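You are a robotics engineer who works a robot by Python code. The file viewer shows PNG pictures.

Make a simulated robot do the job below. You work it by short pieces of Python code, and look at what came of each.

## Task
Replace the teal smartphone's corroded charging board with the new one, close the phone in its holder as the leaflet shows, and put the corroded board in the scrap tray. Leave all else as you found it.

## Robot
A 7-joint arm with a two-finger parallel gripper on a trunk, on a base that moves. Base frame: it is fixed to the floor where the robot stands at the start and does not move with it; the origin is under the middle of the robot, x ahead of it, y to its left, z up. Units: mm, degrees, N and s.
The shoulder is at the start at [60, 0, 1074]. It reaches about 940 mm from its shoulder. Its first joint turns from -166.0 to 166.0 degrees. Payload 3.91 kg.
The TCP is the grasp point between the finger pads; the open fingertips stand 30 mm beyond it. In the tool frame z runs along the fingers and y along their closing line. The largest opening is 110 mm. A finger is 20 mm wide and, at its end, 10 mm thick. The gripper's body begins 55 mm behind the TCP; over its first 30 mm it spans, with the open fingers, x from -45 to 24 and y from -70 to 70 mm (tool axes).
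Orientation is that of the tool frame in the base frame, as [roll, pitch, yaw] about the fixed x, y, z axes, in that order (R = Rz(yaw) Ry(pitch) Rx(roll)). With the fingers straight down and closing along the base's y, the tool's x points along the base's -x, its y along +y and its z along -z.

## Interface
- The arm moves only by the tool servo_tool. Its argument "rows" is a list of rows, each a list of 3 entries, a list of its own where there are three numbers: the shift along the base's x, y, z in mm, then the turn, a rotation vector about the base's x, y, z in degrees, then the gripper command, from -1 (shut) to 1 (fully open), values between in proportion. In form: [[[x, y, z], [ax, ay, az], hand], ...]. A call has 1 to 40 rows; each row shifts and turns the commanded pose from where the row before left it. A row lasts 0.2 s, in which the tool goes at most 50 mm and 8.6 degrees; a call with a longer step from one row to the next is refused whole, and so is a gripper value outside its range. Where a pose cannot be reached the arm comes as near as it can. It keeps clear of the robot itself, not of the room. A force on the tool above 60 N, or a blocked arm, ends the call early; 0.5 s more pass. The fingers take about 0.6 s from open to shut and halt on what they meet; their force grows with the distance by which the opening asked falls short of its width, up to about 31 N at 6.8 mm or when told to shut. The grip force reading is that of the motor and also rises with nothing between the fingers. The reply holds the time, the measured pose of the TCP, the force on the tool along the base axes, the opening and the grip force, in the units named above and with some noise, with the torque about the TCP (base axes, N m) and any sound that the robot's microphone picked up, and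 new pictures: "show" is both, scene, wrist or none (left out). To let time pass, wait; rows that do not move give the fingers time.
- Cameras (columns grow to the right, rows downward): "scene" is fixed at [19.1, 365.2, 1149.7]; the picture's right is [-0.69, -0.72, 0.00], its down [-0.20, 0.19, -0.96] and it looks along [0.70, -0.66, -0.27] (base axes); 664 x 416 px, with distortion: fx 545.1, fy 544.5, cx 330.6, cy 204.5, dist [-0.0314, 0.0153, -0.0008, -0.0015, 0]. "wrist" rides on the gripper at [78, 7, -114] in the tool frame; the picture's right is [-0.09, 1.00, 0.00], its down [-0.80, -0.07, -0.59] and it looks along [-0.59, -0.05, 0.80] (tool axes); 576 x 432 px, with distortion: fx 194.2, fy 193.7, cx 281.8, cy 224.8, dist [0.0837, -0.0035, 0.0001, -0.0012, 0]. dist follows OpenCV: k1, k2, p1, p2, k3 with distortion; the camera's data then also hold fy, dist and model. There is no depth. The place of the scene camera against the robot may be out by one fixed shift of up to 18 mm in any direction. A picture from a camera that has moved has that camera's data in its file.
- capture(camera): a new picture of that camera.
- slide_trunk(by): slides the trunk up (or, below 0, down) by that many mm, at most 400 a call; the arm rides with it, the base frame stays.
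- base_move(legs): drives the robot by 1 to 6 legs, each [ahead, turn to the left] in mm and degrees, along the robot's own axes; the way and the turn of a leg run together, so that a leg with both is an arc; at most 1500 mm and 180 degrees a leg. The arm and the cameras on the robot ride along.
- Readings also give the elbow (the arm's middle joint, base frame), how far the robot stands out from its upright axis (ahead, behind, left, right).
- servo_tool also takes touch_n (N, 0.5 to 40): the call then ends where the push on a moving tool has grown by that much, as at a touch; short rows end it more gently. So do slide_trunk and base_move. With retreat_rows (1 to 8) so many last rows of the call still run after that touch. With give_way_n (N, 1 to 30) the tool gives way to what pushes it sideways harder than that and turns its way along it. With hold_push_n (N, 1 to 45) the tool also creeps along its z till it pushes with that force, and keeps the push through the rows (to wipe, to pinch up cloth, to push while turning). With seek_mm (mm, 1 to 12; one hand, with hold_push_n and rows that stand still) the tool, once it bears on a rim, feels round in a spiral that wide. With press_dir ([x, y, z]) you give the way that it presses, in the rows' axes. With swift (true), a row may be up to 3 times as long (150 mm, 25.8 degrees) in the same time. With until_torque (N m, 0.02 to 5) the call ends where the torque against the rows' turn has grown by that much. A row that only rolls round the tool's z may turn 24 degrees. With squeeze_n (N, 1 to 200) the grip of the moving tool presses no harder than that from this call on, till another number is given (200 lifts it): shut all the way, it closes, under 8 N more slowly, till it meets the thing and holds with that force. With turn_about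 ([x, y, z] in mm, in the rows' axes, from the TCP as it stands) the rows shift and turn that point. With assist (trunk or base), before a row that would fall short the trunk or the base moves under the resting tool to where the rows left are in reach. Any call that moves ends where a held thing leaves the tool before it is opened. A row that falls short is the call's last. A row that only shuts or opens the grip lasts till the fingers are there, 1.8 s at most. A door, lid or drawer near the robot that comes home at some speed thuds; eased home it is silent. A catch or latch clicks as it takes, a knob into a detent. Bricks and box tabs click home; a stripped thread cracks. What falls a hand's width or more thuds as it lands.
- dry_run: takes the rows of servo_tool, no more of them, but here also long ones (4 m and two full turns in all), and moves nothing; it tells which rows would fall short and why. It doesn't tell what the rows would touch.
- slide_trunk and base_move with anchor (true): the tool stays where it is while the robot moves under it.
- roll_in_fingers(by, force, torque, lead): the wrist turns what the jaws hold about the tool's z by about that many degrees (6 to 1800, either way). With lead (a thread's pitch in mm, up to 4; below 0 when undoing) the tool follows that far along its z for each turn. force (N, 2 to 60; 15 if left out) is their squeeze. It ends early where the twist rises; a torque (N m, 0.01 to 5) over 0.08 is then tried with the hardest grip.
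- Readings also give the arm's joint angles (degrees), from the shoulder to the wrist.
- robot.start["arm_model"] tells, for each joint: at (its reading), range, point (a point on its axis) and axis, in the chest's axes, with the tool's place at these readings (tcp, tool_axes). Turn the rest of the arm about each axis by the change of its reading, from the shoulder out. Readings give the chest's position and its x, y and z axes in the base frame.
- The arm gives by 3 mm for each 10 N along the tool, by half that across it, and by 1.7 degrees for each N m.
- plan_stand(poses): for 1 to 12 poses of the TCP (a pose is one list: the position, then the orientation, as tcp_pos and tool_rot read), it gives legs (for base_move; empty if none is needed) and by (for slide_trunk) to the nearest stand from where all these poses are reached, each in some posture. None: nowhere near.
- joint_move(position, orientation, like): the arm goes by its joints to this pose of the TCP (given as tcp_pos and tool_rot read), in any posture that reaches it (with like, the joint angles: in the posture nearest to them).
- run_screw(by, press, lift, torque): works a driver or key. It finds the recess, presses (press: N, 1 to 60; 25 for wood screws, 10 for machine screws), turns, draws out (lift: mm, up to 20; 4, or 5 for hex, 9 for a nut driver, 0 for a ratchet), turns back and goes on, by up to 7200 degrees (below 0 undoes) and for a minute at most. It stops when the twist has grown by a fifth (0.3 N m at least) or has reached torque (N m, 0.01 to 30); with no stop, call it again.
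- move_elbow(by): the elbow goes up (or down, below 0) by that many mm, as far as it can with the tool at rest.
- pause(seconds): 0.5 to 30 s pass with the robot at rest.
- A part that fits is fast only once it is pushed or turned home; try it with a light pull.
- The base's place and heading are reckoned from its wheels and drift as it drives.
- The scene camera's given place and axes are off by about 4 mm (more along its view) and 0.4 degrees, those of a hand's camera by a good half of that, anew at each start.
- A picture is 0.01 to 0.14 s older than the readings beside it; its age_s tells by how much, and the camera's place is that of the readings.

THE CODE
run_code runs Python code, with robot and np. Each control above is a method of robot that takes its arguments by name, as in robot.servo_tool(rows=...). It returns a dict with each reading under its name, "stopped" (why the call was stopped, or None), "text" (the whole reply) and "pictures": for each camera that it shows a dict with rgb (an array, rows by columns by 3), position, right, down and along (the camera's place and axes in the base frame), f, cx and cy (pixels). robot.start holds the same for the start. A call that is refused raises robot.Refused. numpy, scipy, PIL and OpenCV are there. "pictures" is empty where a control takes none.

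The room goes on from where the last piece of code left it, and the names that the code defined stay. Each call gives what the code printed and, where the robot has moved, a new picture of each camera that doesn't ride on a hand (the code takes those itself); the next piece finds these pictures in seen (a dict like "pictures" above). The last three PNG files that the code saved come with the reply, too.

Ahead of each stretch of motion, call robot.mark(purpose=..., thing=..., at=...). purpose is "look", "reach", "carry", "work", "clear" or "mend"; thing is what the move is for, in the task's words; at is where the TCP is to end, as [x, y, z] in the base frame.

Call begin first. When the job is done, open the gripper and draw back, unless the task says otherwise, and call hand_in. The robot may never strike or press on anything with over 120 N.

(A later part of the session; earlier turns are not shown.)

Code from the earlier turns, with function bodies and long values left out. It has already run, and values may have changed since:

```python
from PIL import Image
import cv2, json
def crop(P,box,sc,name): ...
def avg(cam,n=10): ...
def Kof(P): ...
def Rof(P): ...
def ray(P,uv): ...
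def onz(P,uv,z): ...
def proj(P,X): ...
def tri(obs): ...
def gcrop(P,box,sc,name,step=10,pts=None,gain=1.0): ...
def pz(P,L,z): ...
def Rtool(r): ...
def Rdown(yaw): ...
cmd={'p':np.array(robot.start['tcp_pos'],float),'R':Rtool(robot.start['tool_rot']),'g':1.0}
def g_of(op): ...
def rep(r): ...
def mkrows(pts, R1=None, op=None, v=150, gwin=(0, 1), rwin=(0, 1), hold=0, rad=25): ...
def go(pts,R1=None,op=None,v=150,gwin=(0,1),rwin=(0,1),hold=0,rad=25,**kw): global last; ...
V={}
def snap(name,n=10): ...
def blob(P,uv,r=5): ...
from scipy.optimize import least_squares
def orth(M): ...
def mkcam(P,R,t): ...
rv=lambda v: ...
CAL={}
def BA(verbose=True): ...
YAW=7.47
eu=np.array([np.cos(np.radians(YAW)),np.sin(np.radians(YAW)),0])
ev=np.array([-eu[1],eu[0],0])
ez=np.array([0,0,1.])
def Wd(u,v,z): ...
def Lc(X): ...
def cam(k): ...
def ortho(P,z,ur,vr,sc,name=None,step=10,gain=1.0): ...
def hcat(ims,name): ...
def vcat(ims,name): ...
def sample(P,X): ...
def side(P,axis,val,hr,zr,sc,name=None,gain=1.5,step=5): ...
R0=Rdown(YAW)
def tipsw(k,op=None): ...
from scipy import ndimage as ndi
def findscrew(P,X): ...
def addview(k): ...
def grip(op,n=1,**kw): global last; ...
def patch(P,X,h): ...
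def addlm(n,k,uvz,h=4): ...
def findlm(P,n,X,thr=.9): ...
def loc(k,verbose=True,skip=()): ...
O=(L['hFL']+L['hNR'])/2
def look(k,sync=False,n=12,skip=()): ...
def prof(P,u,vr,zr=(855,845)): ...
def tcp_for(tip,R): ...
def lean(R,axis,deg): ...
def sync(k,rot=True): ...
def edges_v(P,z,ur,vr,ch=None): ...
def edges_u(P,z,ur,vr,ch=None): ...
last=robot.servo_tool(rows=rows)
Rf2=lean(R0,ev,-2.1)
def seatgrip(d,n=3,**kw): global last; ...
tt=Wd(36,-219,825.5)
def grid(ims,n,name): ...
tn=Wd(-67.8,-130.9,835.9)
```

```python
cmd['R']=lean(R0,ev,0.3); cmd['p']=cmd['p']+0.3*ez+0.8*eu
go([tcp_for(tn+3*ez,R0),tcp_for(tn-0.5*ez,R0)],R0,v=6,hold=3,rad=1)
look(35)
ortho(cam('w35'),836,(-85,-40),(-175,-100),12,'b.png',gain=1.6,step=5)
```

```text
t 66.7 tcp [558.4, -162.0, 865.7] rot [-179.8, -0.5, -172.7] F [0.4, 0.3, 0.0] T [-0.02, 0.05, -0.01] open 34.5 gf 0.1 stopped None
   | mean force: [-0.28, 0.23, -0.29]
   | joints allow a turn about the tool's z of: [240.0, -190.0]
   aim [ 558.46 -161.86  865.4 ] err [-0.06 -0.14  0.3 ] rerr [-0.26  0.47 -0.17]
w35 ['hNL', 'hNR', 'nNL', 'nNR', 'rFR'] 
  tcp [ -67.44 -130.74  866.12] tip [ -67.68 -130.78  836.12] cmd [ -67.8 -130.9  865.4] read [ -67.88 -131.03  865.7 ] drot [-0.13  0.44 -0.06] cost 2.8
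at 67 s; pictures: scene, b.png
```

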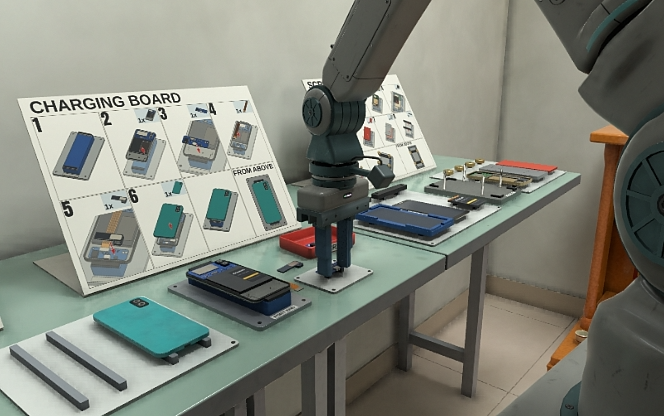

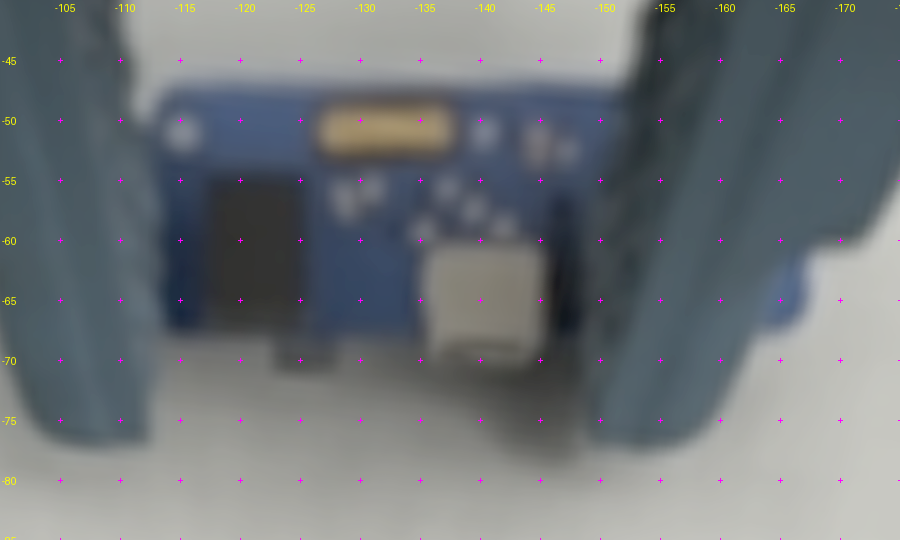

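```python
go(cmd['p']-0.6*ez,v=6,hold=2)
look(36)
if Lc(CAL['T']['w36'][1])[2]<866.0 or last['contact_force'][2]>1:
    robot.mark(purpose='work',thing="new charging board",at=cmd['p'].tolist())
    grip(0,3); look(37)
    vcat([ortho(cam('w37'),833.2,(-82.2,-37.2),(-182.15,-98.15),12,gain=1.8,step=5),ortho(cam('w31'),847.8,(-80,-35),(-42,42),12,gain=1.8,step=5)],'b.png')
    gcrop(V['s37'],(295,240,375,295),16,'c.png',gain=1.8,step=5)
```

```text
t 67.7 tcp [558.3, -162.1, 865.6] rot [179.8, 0.1, -172.6] F [-0.1, 0.5, 2.8] T [-0.04, -0.01, -0.03] open 34.5 gf 0.1 stopped None
   | mean force: [-0.64, -0.01, 2.28]
   | joints allow a turn about the tool's z of: [240.0, -190.0]
   aim [ 558.46 -161.86  864.8 ] err [-0.16 -0.24  0.8 ] rerr [ 0.21 -0.07 -0.07]
w36 ['hNL', 'hNR', 'nNL', 'nNR', 'rFR'] 
  tcp [ -67.55 -130.77  866.03] tip [ -67.57 -130.76  836.03] cmd [ -67.8 -130.9  864.8] read [ -67.99 -131.12  865.6 ] drot [ 0.03  0.04 -0.08] cost 0.9
t 68.6 tcp [558.6, -162.1, 865.5] rot [179.9, 0.2, -172.6] F [-0.3, 0.0, 3.7] T [-0.06, 0.01, 0.0] open 26.4 gf 31.1 stopped None
   | mean force: [-0.17, -0.28, 2.64]
   | joints allow a turn about the tool's z of: [240.0, -190.0]
w37 ['hNL', 'hNR', 'nNL', 'nNR', 'rFR'] 
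  tcp [ -67.28 -130.88  865.91] tip [ -67.22 -130.91  835.91] cmd [ -67.8 -130.9  864.8] read [ -67.69 -131.16  865.5 ] drot [-0.04 -0.13 -0.07] cost 0.8
at 69 s; pictures: scene, b.png, c.png
```

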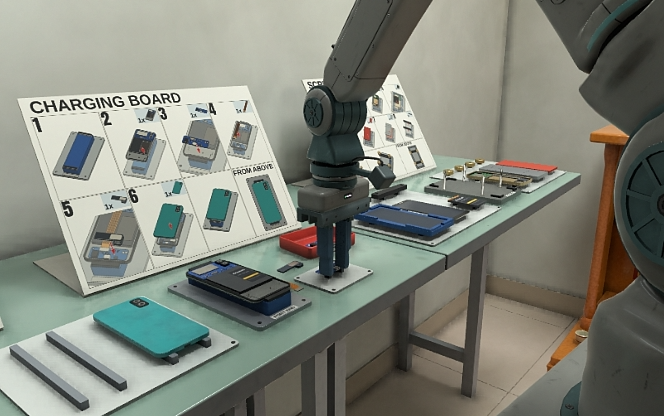

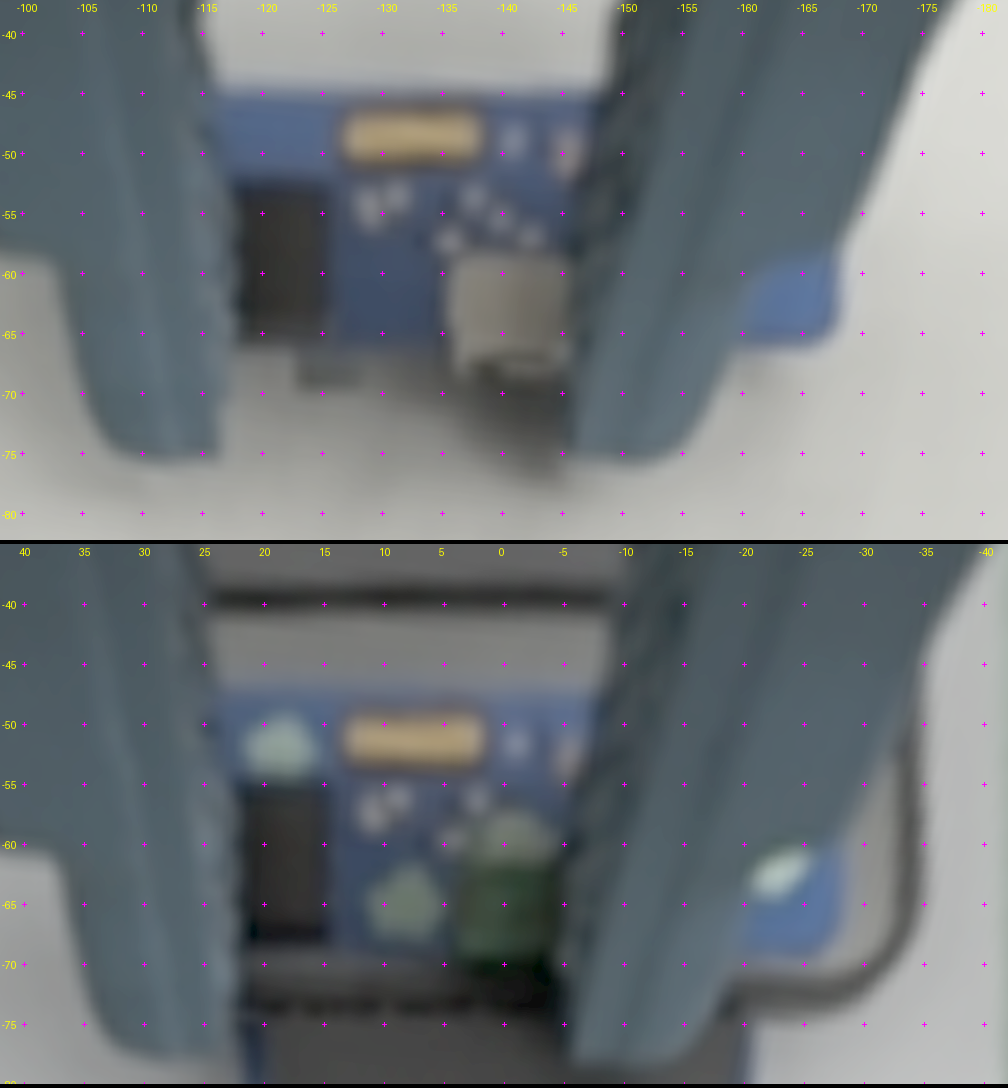

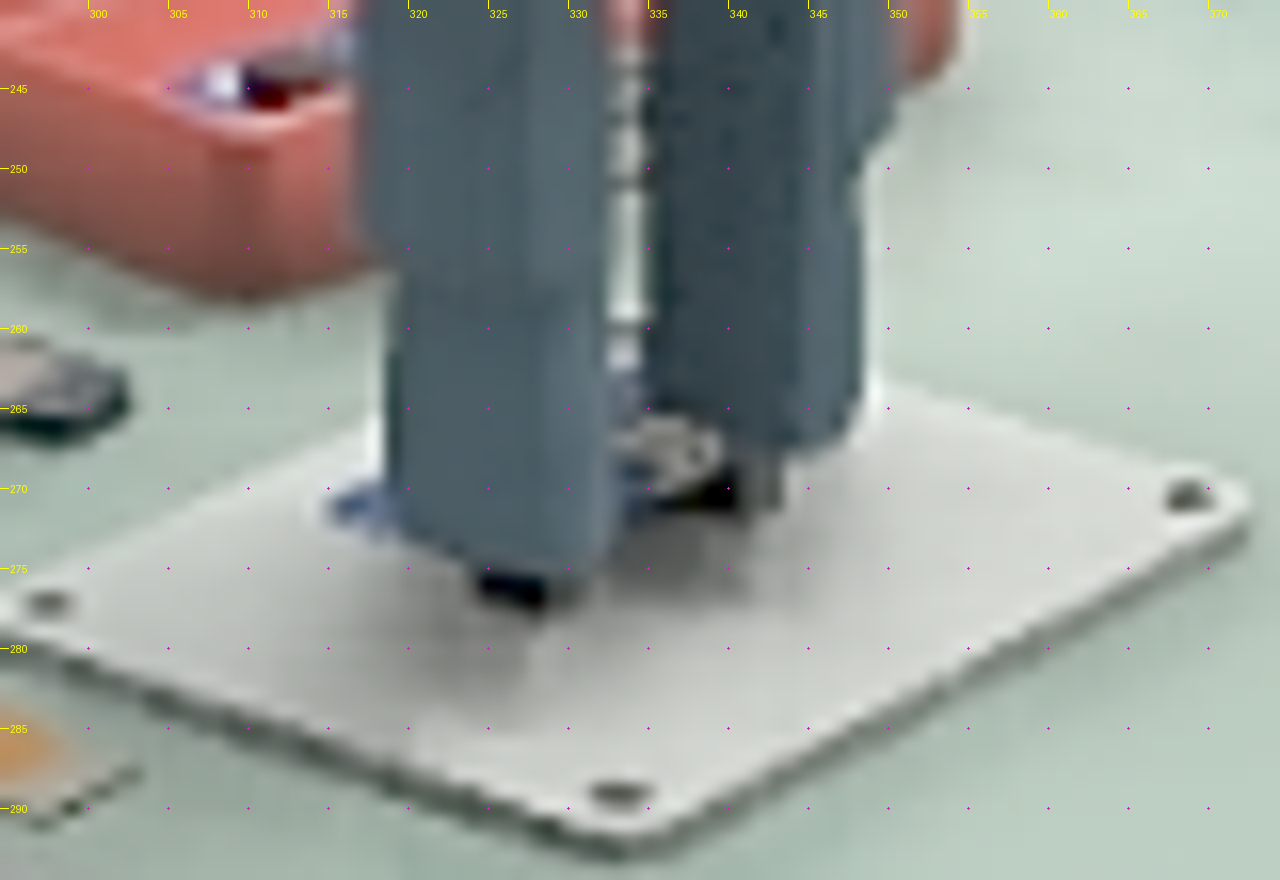

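```python
def rect(P,z,ur,vr,st=.1):
    us=np.arange(ur[0],ur[1]+1e-6,st);vs=np.arange(vr[0],vr[1]+1e-6,st);U,Vv=np.meshgrid(us,vs,indexing='ij')
    return sample(P,O+z*ez+U[...,None]*eu+Vv[...,None]*ev).astype(np.float32)
def match(Pa,za,ur,vr,Pb,zb,off=(0,0),s=3):
    T=rect(Pa,za,ur,vr); g=rect(Pb,zb,(ur[0]+off[0]-s,ur[1]+off[0]+s),(vr[0]+off[1]-s,vr[1]+off[1]+s))
    m=cv2.matchTemplate(g,T,cv2.TM_CCOEFF_NORMED); i,j=np.unravel_index(m.argmax(),m.shape)
    return np.array([off[0]-s+i*.1,off[1]-s+j*.1,m[i,j]])
print('socket',match(cam('w36'),833.5,(-59,-43),(-143,-125),cam('w37'),833.5),'corner',match(cam('w36'),833.2,(-69,-61),(-171,-164.5),cam('w37'),833.2))
print('vs w27',match(cam('w27'),833.6,(-58,-43),(-143,-127.5),cam('w37'),833.6))
tbi=Wd(-69.4,9.25,850.5)
robot.mark(purpose='carry',thing="new charging board",at=tcp_for(tbi,R0).tolist())
go([cmd['p']+32*ez,tcp_for(tbi+15*ez,R0),tcp_for(tbi+4.5*ez,R0)],R0,v=70,hold=3,rad=15)
look(38)
dz=CAL['T']['w38'][1][2]-865.91
print('in hand',match(cam('w37'),833.5,(-59,-46),(-143,-125),cam('w38'),833.5+dz,(-2,140)),'corner',match(cam('w37'),833.2,(-67.5,-61),(-170,-163),cam('w38'),833.2+dz,(-2,140)))
ortho(cam('w38'),833.2+dz,(-80,-35),(-42,42),12,'b.png',gain=1.8,step=5)
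gcrop(V['s38'],(230,255,310,310),16,'c.png',gain=1.8,step=5)
```

```text
socket [ 0.3 -0.2  1. ] corner [ 0.   -0.1   0.99]
vs w27 [0.4  0.2  0.05]
t 71.9 tcp [538.6, -22.6, 885.8] rot [179.8, 0.1, -172.6] F [0.2, 0.2, 0.2] T [-0.02, 0.01, 0.01] open 26.3 gf 31.2 stopped None
   | mean force: [-0.09, 0.43, -0.16]
   | joints allow a turn about the tool's z of: [230.0, -210.0]
   aim [538.65 -23.11 885.  ] err [-0.05  0.51  0.8 ] rerr [ 0.21 -0.07 -0.07]
w38 ['hNL', 'hNR', 'nFL', 'nFR', 'nNL', 'nNR', 'pY1', 'rFL', 'rNR'] 
  tcp [-69.51   9.72 884.95] tip [-69.46   9.77 854.95] cmd [-69.4    9.25 885.  ] read [-69.39   9.76 885.8 ] drot [ 0.11 -0.09 -0.04] cost 1.6
in hand [ -2.6  140.5    0.98] corner [ -3.7  140.9    0.85]
at 72 s; pictures: scene, b.png, c.png
```

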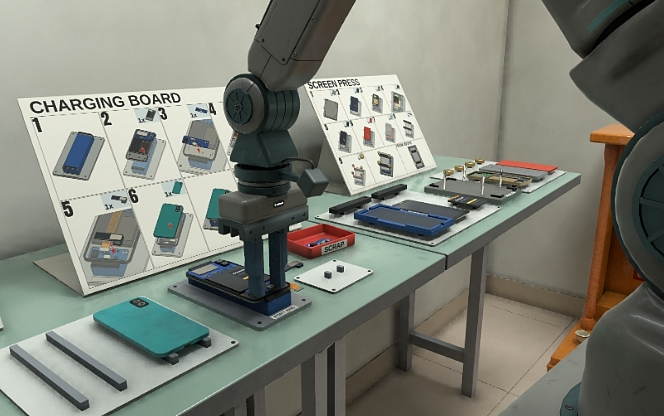

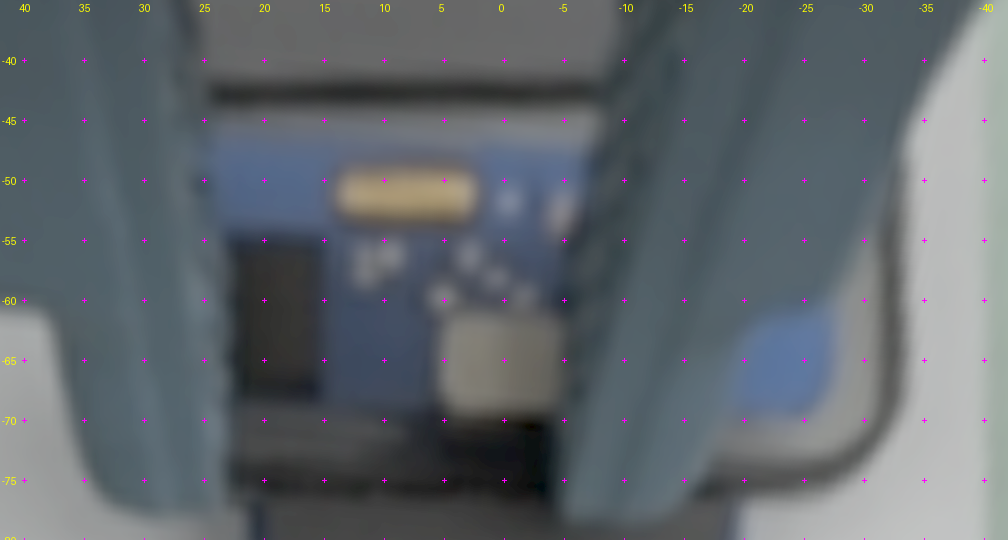

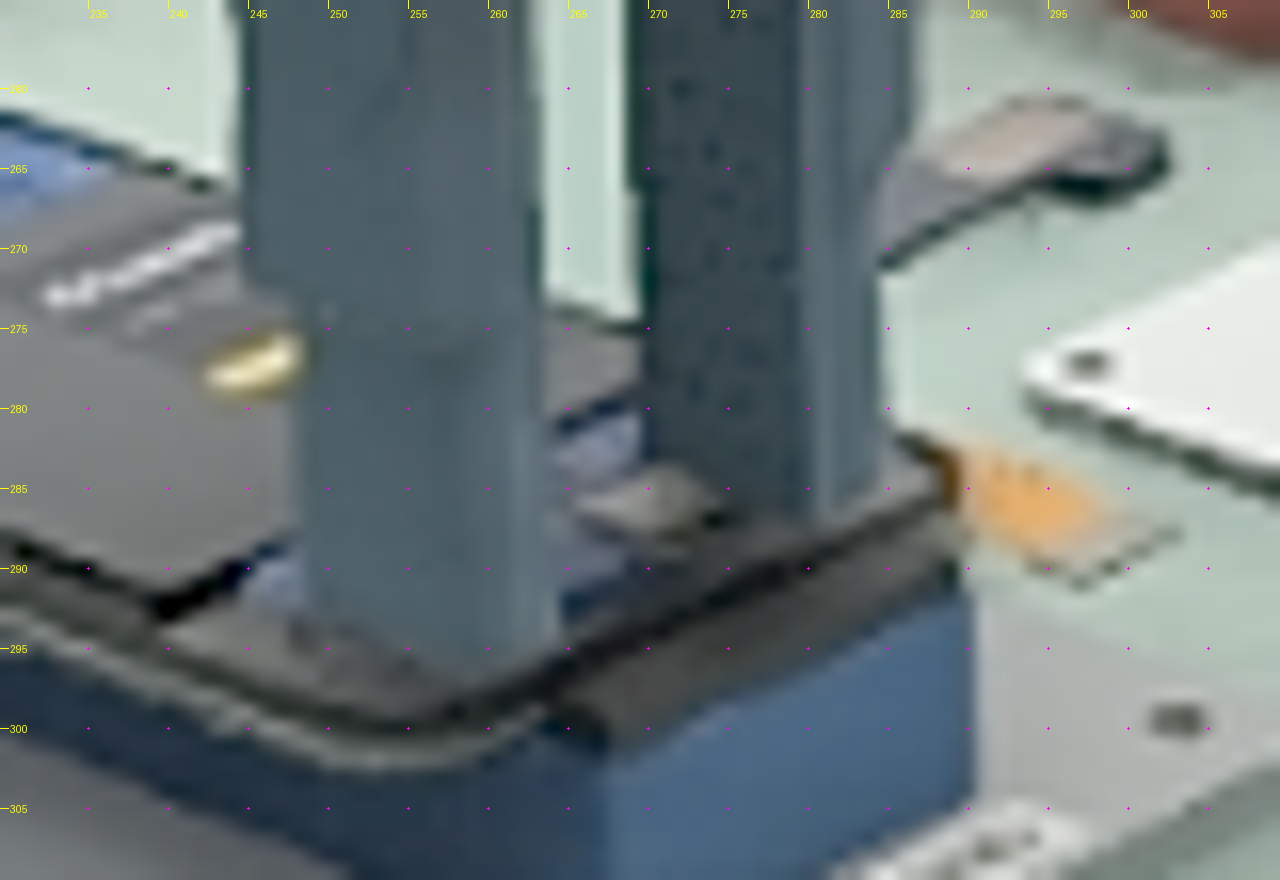

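```python
# both views put into the frame of view 37 (camera rides with the hand)
def asview(k,ref): c=cam(ref); return mkcam(V[k],Rof(c),c['position'])
A=cam('w37');B=asview('w38','w37');C=asview('w32','w37')
for nm,ur,vr,z in [('sockL',(-52.5,-46),(-130,-124),834),('sockR',(-52.5,-46),(-142,-135),834),('smdL',(-57.5,-51.5),(-133,-127),833.6),('smdR',(-58,-52),(-142,-134),833.6)]:
    print(nm,match(A,z,ur,vr,B,z),match(A,z,ur,vr,C,z))
for P in (A,B,C):
    print('far edge L',edges_u(P,833.2,(-48,-42.5),(-124,-117),[-1,0,1]),'R',edges_u(P,833.2,(-48,-42.5),(-146,-140),[-1,0,1]),'corner near',edges_u(P,833.2,(-70,-63),(-165,-162),[-1,0,1]),'right',edges_v(P,833.2,(-64,-60.5),(-171,-165),[-1,0,1]))
vcat([ortho(P,833.2,(-78,-40),(-180,-100),12,gain=1.8,step=5) for P in (A,B)],'a.png')
def outline(du,dv,z,yaw=0):
    q=np.array([(-47.1,28),(-68.3,28),(-68.3,-28),(-47.1,-28),(-47.1,28)]); q=np.concatenate([np.linspace(q[i],q[i+1],8) for i in range(4)])
    return [Wd(u+du,v+dv,z) for u,v in q]
gcrop(V['s38'],(238,275,290,305),24,'c.png',gain=1.8,step=5,pts=proj(cam('s38'),outline(0,.4,833.2+dz)+[Wd(u,v,836.3+dz) for u in(-62.3,-70.3) for v in (4.9,-4.1)]))
gcrop(V['s37'],(308,255,360,285),24,'b.png',gain=1.8,step=5,pts=proj(cam('s38'),outline(2.3,-140.3,833.2)+[Wd(u+2.3,v-140.7,836.3) for u in(-62.3,-70.3) for v in (4.9,-4.1)]))
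```

```text
sockL [-0.2   0.    0.99] [-0.5  -0.2   0.98]
sockR [-0.3  -0.2   0.98] [-0.8  -0.1   0.97]
smdL [-0.3  -0.2   0.97] [-0.9  -0.1   0.97]
smdR [-0.3  -0.1   0.97] [-0.8  -0.2   0.67]
far edge L [(-44.4, -15)] R [(-47.6, 5), (-44.4, -13)] corner near [(-66.8, 17), (-65.9, 22), (-65.1, 18)] right [(-168.1, 24)]
far edge L [(-44.4, -14), (-43.4, -12)] R [(-47.7, 4), (-45.2, -14), (-44.3, -15)] corner near [(-67.8, 20), (-67.0, 21)] right [(-168.2, 23)]
far edge L [(-47.6, 8), (-44.3, -13)] R [(-47.7, 4), (-45.1, -13), (-44.4, -13)] corner near [(-67.8, 22), (-67.0, 23), (-63.5, -6)] right [(-168.3, 24), (-165.5, -5)]
at 72 s; pictures: a.png, c.png, b.png
```

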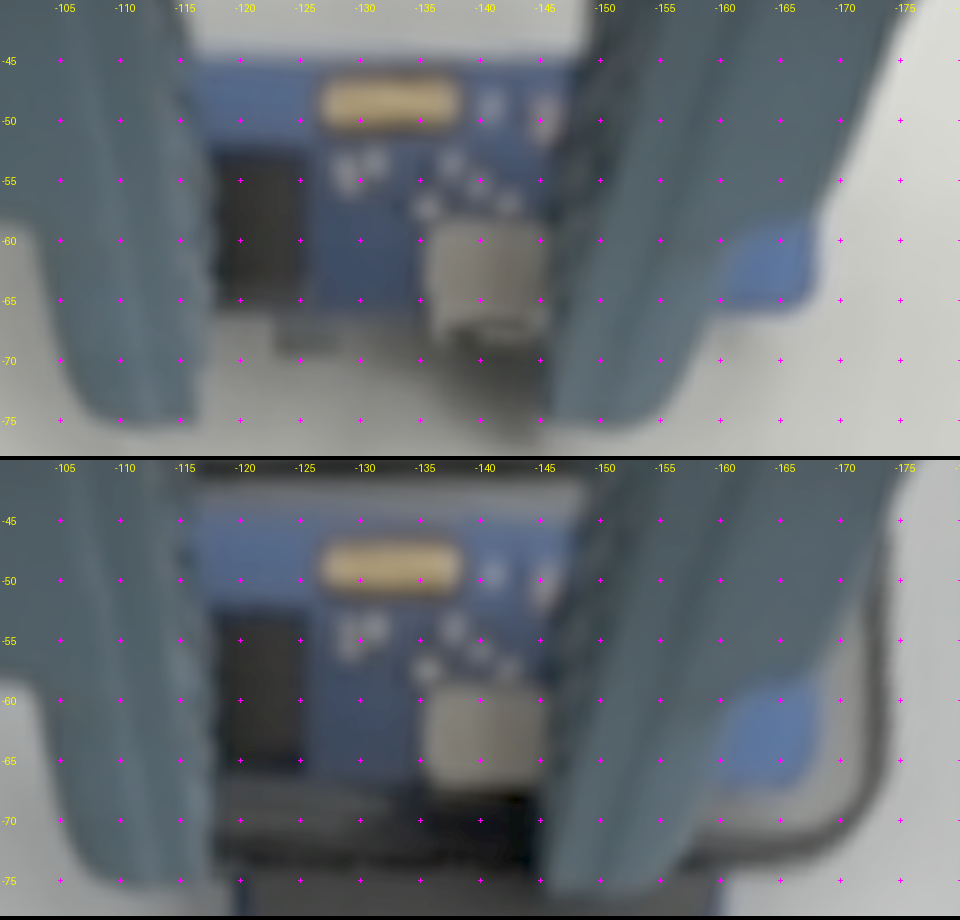

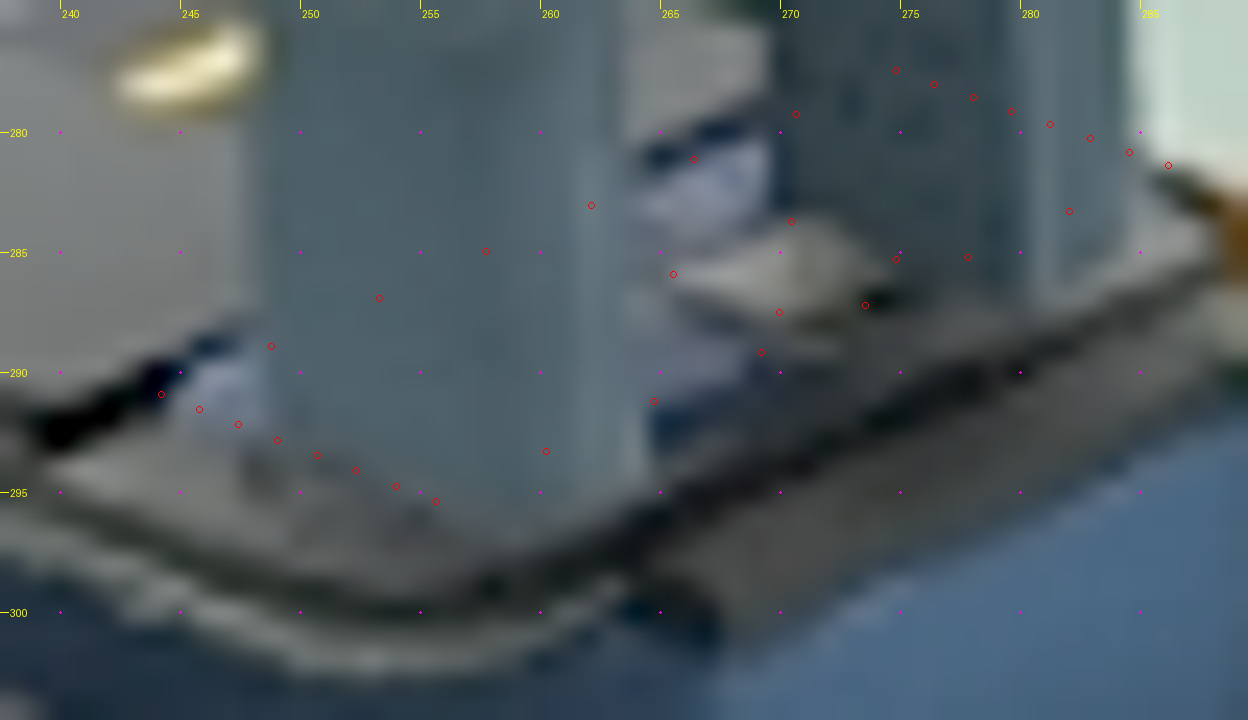

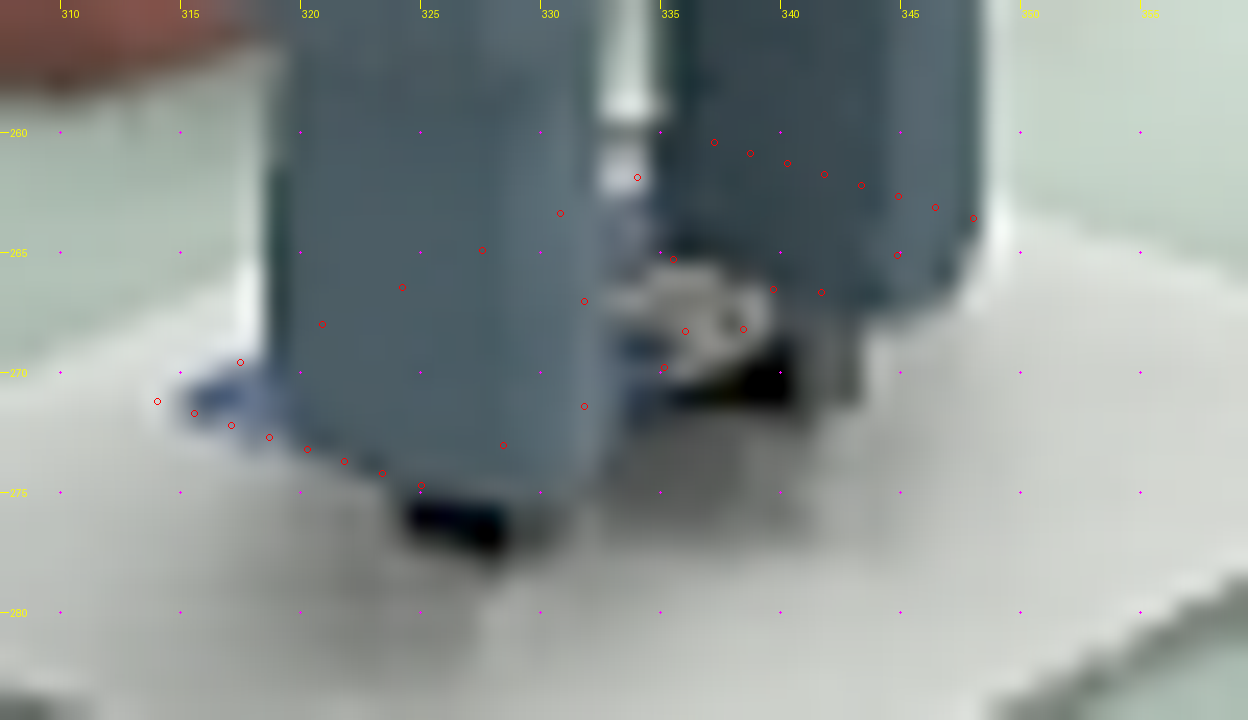

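```python
def lum(a): return a@np.array([.299,.587,.114],np.float32)
def fitpose(Pa,regs,Pb,x0,c,free=(0,1,5),hp=1.5,show=True):
    # regs: list of (ur,vr,z) in view a; x=(du,dv,dz,ru,rv,rz) about local point c
    G=[]
    for ur,vr,z in regs:
        us=np.arange(ur[0],ur[1],.25);vs=np.arange(vr[0],vr[1],.25);U,Vv=np.meshgrid(us,vs,indexing='ij'); G.append(np.stack([U,Vv,np.full(U.shape,z)],-1))
    def smp(P,X):
        if 'lum' not in P or P.get('lumid')!=id(P['rgb']): P['lum']=ndi.spline_filter(lum(P['rgb'].astype(np.float32)).astype(float)); P['lumid']=id(P['rgb'])
        Xw=O+X[...,0:1]*eu+X[...,1:2]*ev+X[...,2:3]*ez; uv=proj(P,Xw.reshape(-1,3))
        g=ndi.map_coordinates(P['lum'],[uv[:,1],uv[:,0]],prefilter=False,mode='nearest').reshape(X.shape[:2]); g=np.log(g.clip(0)+15)
        g=g-ndi.gaussian_filter(g,hp/.25); return g/np.sqrt((g**2).mean())
    Ts=[smp(Pa,g) for g in G]; c=np.array(c,float); x0=np.array(x0,float); free=list(free)
    def res(y):
        x=x0.copy(); x[free]+=y; R=rv(x[3:])
        return np.concatenate([(smp(Pb,(g-c)@R.T+c+x[:3])-T).ravel() for g,T in zip(G,Ts)])
    s=least_squares(res,np.zeros(len(free)),loss='soft_l1',f_scale=.3,diff_step=None,x_scale=1,jac='2-point')
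    x=x0.copy(); x[free]+=s.x
    if show: print(x,'rms',np.sqrt((s.fun**2).mean()).round(2))
    return x
regs=[((-53,-46),(-140,-124),834),((-59,-52.5),(-143.5,-127),833.6),((-53,-46.5),(-146,-139),833.6)]
regs2=regs+[((-62,-52),(-128,-120),836.5),((-66,-58.5),(-143,-133),836.3)]
cc=(-52.4,-131.3,833.2)
for k in ('w34','w35','w36'):
    for rg in (regs,regs2): fitpose(cam(k),rg,cam('w38'),[-2.3,140.3,dz,0,0,0],cc)
print('old board seated, free / gripped')
for kb in ('w29','w30','w31'): fitpose(cam('w35'),[regs[0],((-57.5,-52.5),(-133,-127),833.6),regs[2]],cam(kb),[-2.2,140.15,14.6,0,0,0],cc)
print('holes w27/w33')
for k in ('w27','w33','w3'): print(k,'far edge',edges_u(cam(k),833.2,(-47,-43),(-125,-118),[1,0,0]),edges_u(cam(k),833.2,(-47,-43),(-163,-156),[1,0,0]))
```

```text
[ -2.05 140.36  19.04   0.     0.    -1.56] rms 0.36
[ -2.06 140.31  19.04   0.     0.    -1.67] rms 0.35
[ -2.14 140.41  19.04   0.     0.    -1.41] rms 0.34
[ -2.14 140.38  19.04   0.     0.    -1.51] rms 0.32
[ -2.25 140.38  19.04   0.     0.    -1.53] rms 0.33
[ -2.26 140.35  19.04   0.     0.    -1.55] rms 0.31
old board seated, free / gripped
[ -2.12 140.22  14.6    0.     0.     0.03] rms 0.29
[ -2.14 140.16  14.6    0.     0.     0.41] rms 0.24
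[ -2.28 139.82  14.6    0.     0.    -1.1 ] rms 0.33
holes w27/w33
w27 far edge [(-44.9, -35), (-44.1, 10), (-43.4, 9)] [(-44.6, 84)]
w33 far edge [(-45.0, 45), (-43.5, 11)] [(-44.4, 20)]
w3 far edge [(-44.9, 62)] [(-44.8, 93)]
at 72 s; pictures: none, as the robot has not moved
```

```python
Rb=Rdown(YAW+1.35)
cmd['p']=cmd['p']+0.3*ev
go(tcp_for(Wd(-69.4,9.17,853.6),Rb),Rb,v=3,hold=3)
def boardpose(k):
    dz=CAL['T']['w%d'%k][1][2]-865.91
    return np.mean([fitpose(cam(r),regs2,cam('w%d'%k),[-2.3,140.3,dz,0,0,0],cc) for r in ('w35','w36')],0)
look(39); boardpose(39)
```

```text
t 73.2 tcp [537.4, -23.6, 884.3] rot [180.0, 0.2, -171.2] F [0.1, 0.8, 0.2] T [-0.04, 0.01, 0.01] open 26.3 gf 30.8 stopped None
   | mean force: [-0.11, -0.57, 0.25]
   | joints allow a turn about the tool's z of: [240.0, -210.0]
   aim [538.66 -23.18 883.6 ] err [-1.26 -0.42  0.7 ] rerr [ 0.03 -0.2  -0.02]
w39 ['hNL', 'hNR', 'nFL', 'nFR', 'nNL', 'nNR', 'pY1', 'rFL', 'rNR', 'rX'] 
  tcp [-70.17   9.1  883.75] tip [-70.15   9.15 853.75] cmd [-69.4    9.17 883.6 ] read [-70.71   8.92 884.3 ] drot [ 0.09 -0.03  0.03] cost 6.2
[ -2.82 140.12  17.84   0.     0.    -0.06] rms 0.32
[ -2.93 140.09  17.84   0.     0.    -0.09] rms 0.31
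at 73 s; pictures: scene
```

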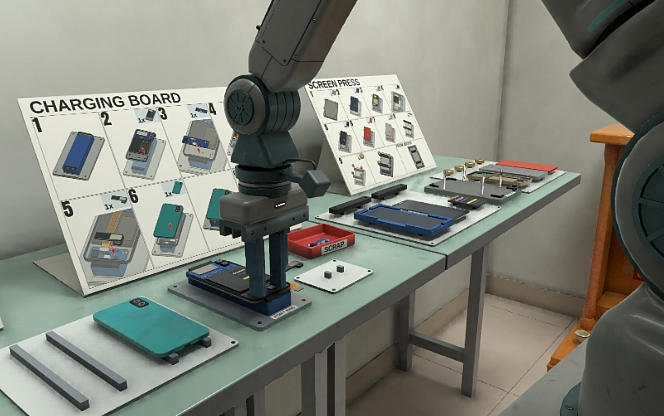

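```python
cmd['p']=cmd['p']-0.6*eu
go([tcp_for(Wd(-69.4,9.17,853.4),Rb),tcp_for(Wd(-69.4,9.17,852.7),Rb)],Rb,v=2,hold=3,rad=.2)
look(40); boardpose(40)
```

```text
t 74.7 tcp [537.9, -22.8, 884.5] rot [180.0, 0.2, -171.2] F [0.0, -0.7, 1.3] T [0.0, 0.01, 0.02] open 26.3 gf 30.6 stopped None
   | mean force: [0.17, 0.38, 0.05]
   | joints allow a turn about the tool's z of: [240.0, -210.0]
   aim [538.66 -23.18 882.7 ] err [-0.76  0.38  1.8 ] rerr [ 0.03 -0.2  -0.02]
w40 ['hNL', 'hNR', 'nFL', 'nFR', 'nNL', 'nNR', 'pY1', 'rFL', 'rNR', 'rX'] 
  tcp [-69.28   9.77 883.68] tip [-69.27   9.81 853.68] cmd [-69.4    9.17 882.7 ] read [-70.11   9.65 884.5 ] drot [ 0.09 -0.01  0.01] cost 7.1
[ -1.95 140.79  17.77   0.     0.    -0.1 ] rms 0.32
[ -2.07 140.75  17.77   0.     0.    -0.14] rms 0.31
at 75 s; pictures: scene
```

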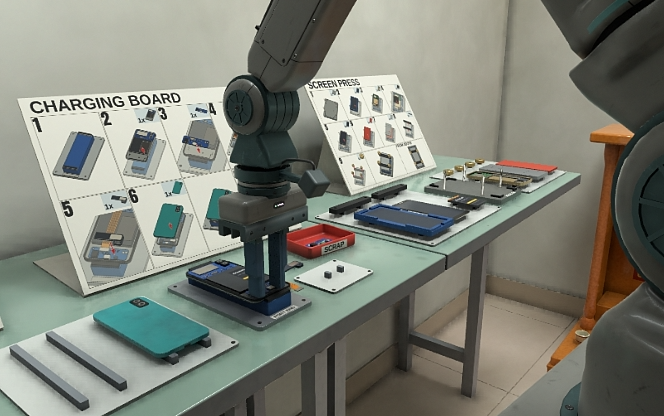

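```python
go([cmd['p']-0.5*ev,cmd['p']-0.5*ev-0.5*ez],v=2,hold=2,rad=.1)
look(41); boardpose(41)
```

```text
t 75.8 tcp [537.1, -24.5, 881.9] rot [180.0, 0.2, -171.2] F [-0.1, -0.7, -0.4] T [0.0, 0.0, 0.01] open 26.3 gf 30.6 stopped None
   | mean force: [0.21, 0.39, 0.11]
   | joints allow a turn about the tool's z of: [240.0, -210.0]
   aim [538.73 -23.68 882.2 ] err [-1.63 -0.82 -0.3 ] rerr [ 0.03 -0.2  -0.02]
w41 ['hNL', 'hNR', 'nFL', 'nFR', 'nNL', 'nNR', 'pY1', 'rFL', 'rNR', 'rX'] 
  tcp [-69.66   8.9  882.56] tip [-69.65   8.94 852.56] cmd [-69.4    8.67 882.2 ] read [-71.12   8.07 881.9 ] drot [ 0.09 -0.01  0.  ] cost 7.6
[ -2.28 139.91  16.65   0.     0.     0.03] rms 0.31
[ -2.4  139.88  16.65   0.     0.    -0.  ] rms 0.29
at 76 s; pictures: scene
```

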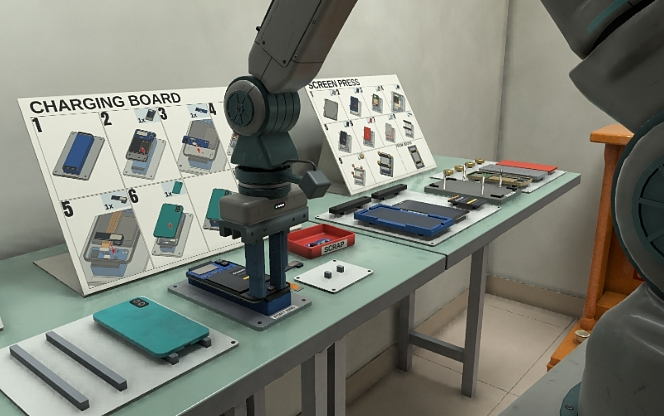

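```python
go(cmd['p']+0.15*ev+0.1*eu-2.6*ez,v=4,hold=3)
look(42); boardpose(42)
ortho(cam('w42'),847.8,(-80,-35),(-42,42),12,'b.png',gain=1.8,step=5)
gcrop(V['s42'],(230,255,310,310),16,'c.png',gain=1.8,step=5)
```

```text
t 77.3 tcp [538.3, -24.6, 880.6] rot [-179.9, 0.2, -171.2] F [0.2, 0.1, 2.0] T [-0.03, -0.04, 0.03] open 26.3 gf 30.6 stopped None
   | mean force: [-0.33, -0.18, 1.27]
   | joints allow a turn about the tool's z of: [240.0, -210.0]
   aim [538.81 -23.52 879.6 ] err [-0.51 -1.08  1.  ] rerr [-0.07 -0.21 -0.02]
w42 ['hNL', 'hNR', 'nFL', 'nFR', 'nNL', 'nNR', 'pY1', 'rFL', 'rNR'] 
  tcp [-69.5    9.06 880.53] tip [-69.47   9.08 850.53] cmd [-69.3    8.82 879.6 ] read [-69.95   7.81 880.6 ] drot [ 0.04 -0.06 -0.01] cost 3.7
[ -2.05 140.02  14.62   0.     0.     0.09] rms 0.3
[ -2.17 140.    14.62   0.     0.     0.05] rms 0.3
at 77 s; pictures: scene, b.png, c.png
```

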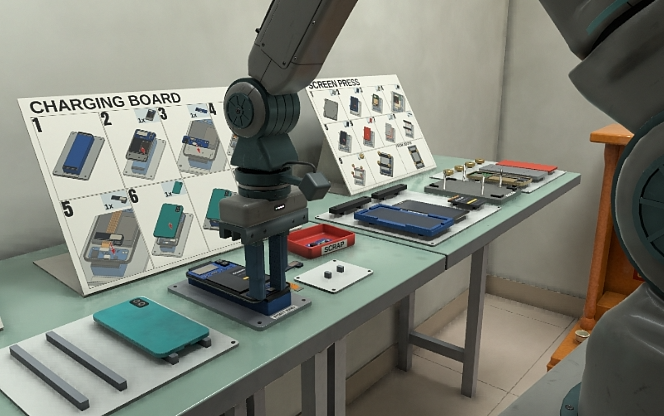

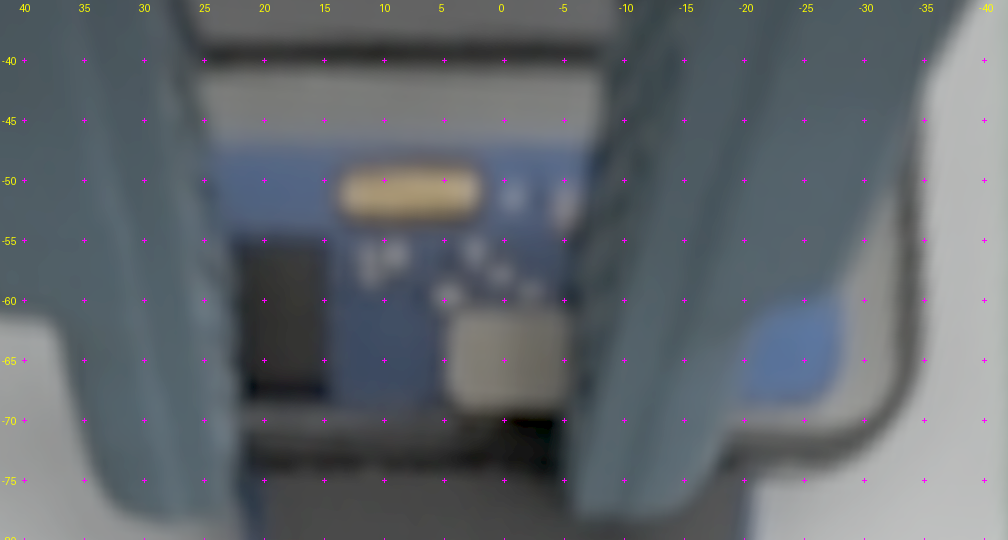

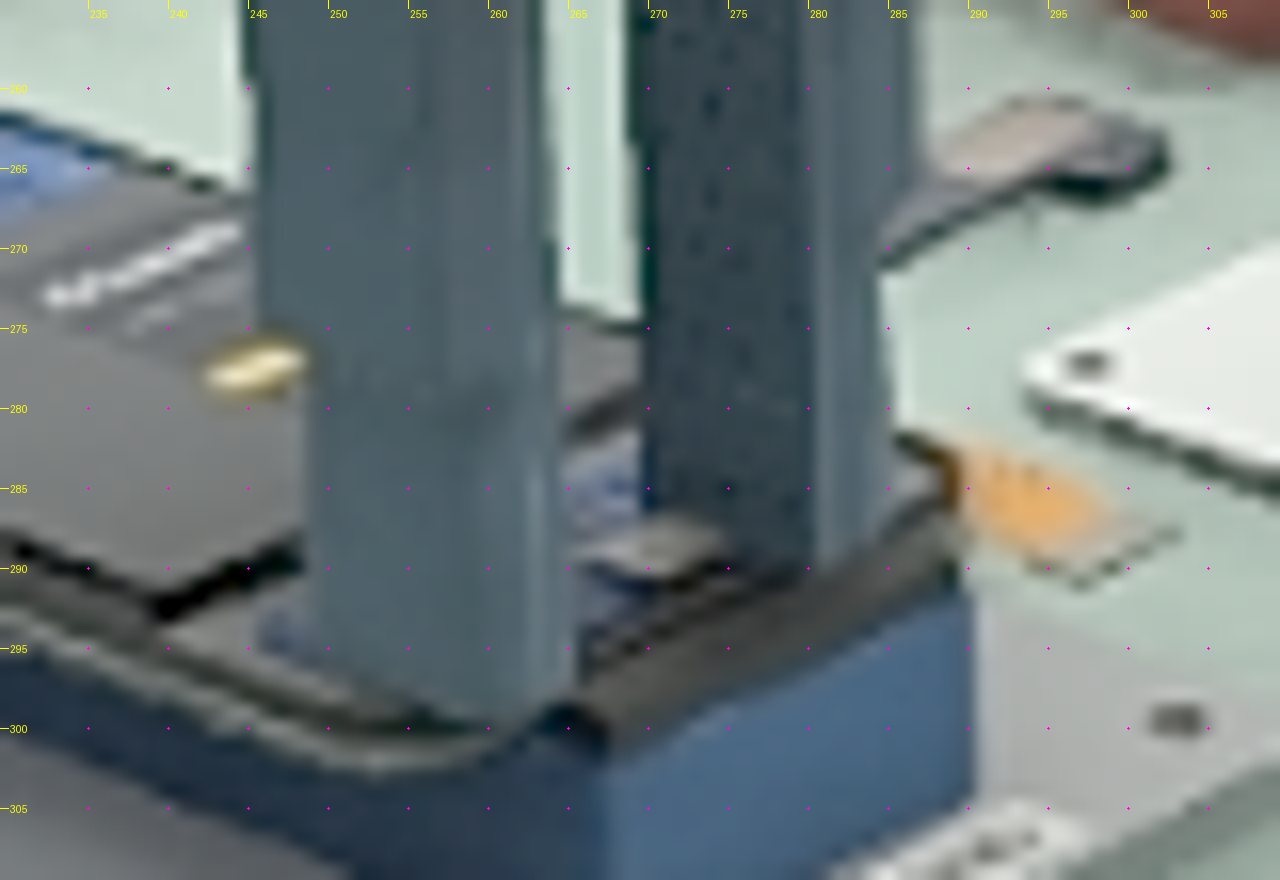

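```python
robot.mark(purpose='clear',thing="new charging board",at=(cmd['p']+15*ez).tolist())
g=g_of(32)
last=robot.servo_tool(rows=[[[0,0,0.7],[0,0,0],-1],[[0,0,0],[0,0,0],g]]); rep(last); cmd['p']=cmd['p']+0.7*ez; cmd['g']=g
tfp=Wd(44.2,-73.4,820.1)
cmd['p']=cmd['p']+0.2*ez+0.25*ev
robot.mark(purpose='reach',thing="flex cable of the charging board",at=tcp_for(tfp,Rf2).tolist())
go([cmd['p']+18*ez,tcp_for(Wd(44.2,-73.4,866),Rf2),tcp_for(tfp+5*ez,Rf2)],Rf2,op=20,v=80,hold=2,rad=14,rwin=(.1,.8),gwin=(.2,1))
look(43)
gcrop(V['w43'],(0,0,576,300),2.4,'a.png',step=50,gain=1.3)
hcat([ortho(cam(k),821,(-60,60),(-92,-55),9,gain=1.5,step=5) for k in ('w27','w28','w33','w43')],'b.png')
vcat([Image.fromarray(V[k]['rgb']).crop((230,272,295,306)).resize((1170,612),Image.BICUBIC) for k in ('s27','s43')],'c.png')
```

```text
t 78.0 tcp [538.3, -24.6, 880.7] rot [-179.9, 0.2, -171.2] F [-0.1, -0.4, 1.1] T [0.0, -0.01, 0.01] open 32.4 gf 0.2 stopped None
   | joints allow a turn about the tool's z of: [240.0, -210.0]
t 80.9 tcp [661.2, -92.8, 855.2] rot [-179.9, 2.2, -172.6] F [-0.2, 0.2, -0.7] T [-0.03, -0.03, -0.01] open 20.4 gf 0.0 stopped None
   | mean force: [0.14, 0.02, -0.13]
   | joints allow a turn about the tool's z of: [220.0, -190.0]
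   aim [660.94 -90.43 855.08] err [ 0.26 -2.37  0.12] rerr [-0.09 -0.11 -0.07]
w43 ['nFL', 'nFR', 'pL1', 'pL2', 'pS1', 'pS2', 'pS3', 'pT', 'pY1', 'pY2', 'rFR'] 
  tcp [ 43.43 -75.95 855.18] tip [ 44.46 -75.87 825.2 ] cmd [ 43.1  -73.4  855.08] read [ 43.05 -75.79 855.2 ] drot [ 0.13  0.14 -0.05] cost 19.1
at 81 s; pictures: scene, a.png, b.png, c.png
```

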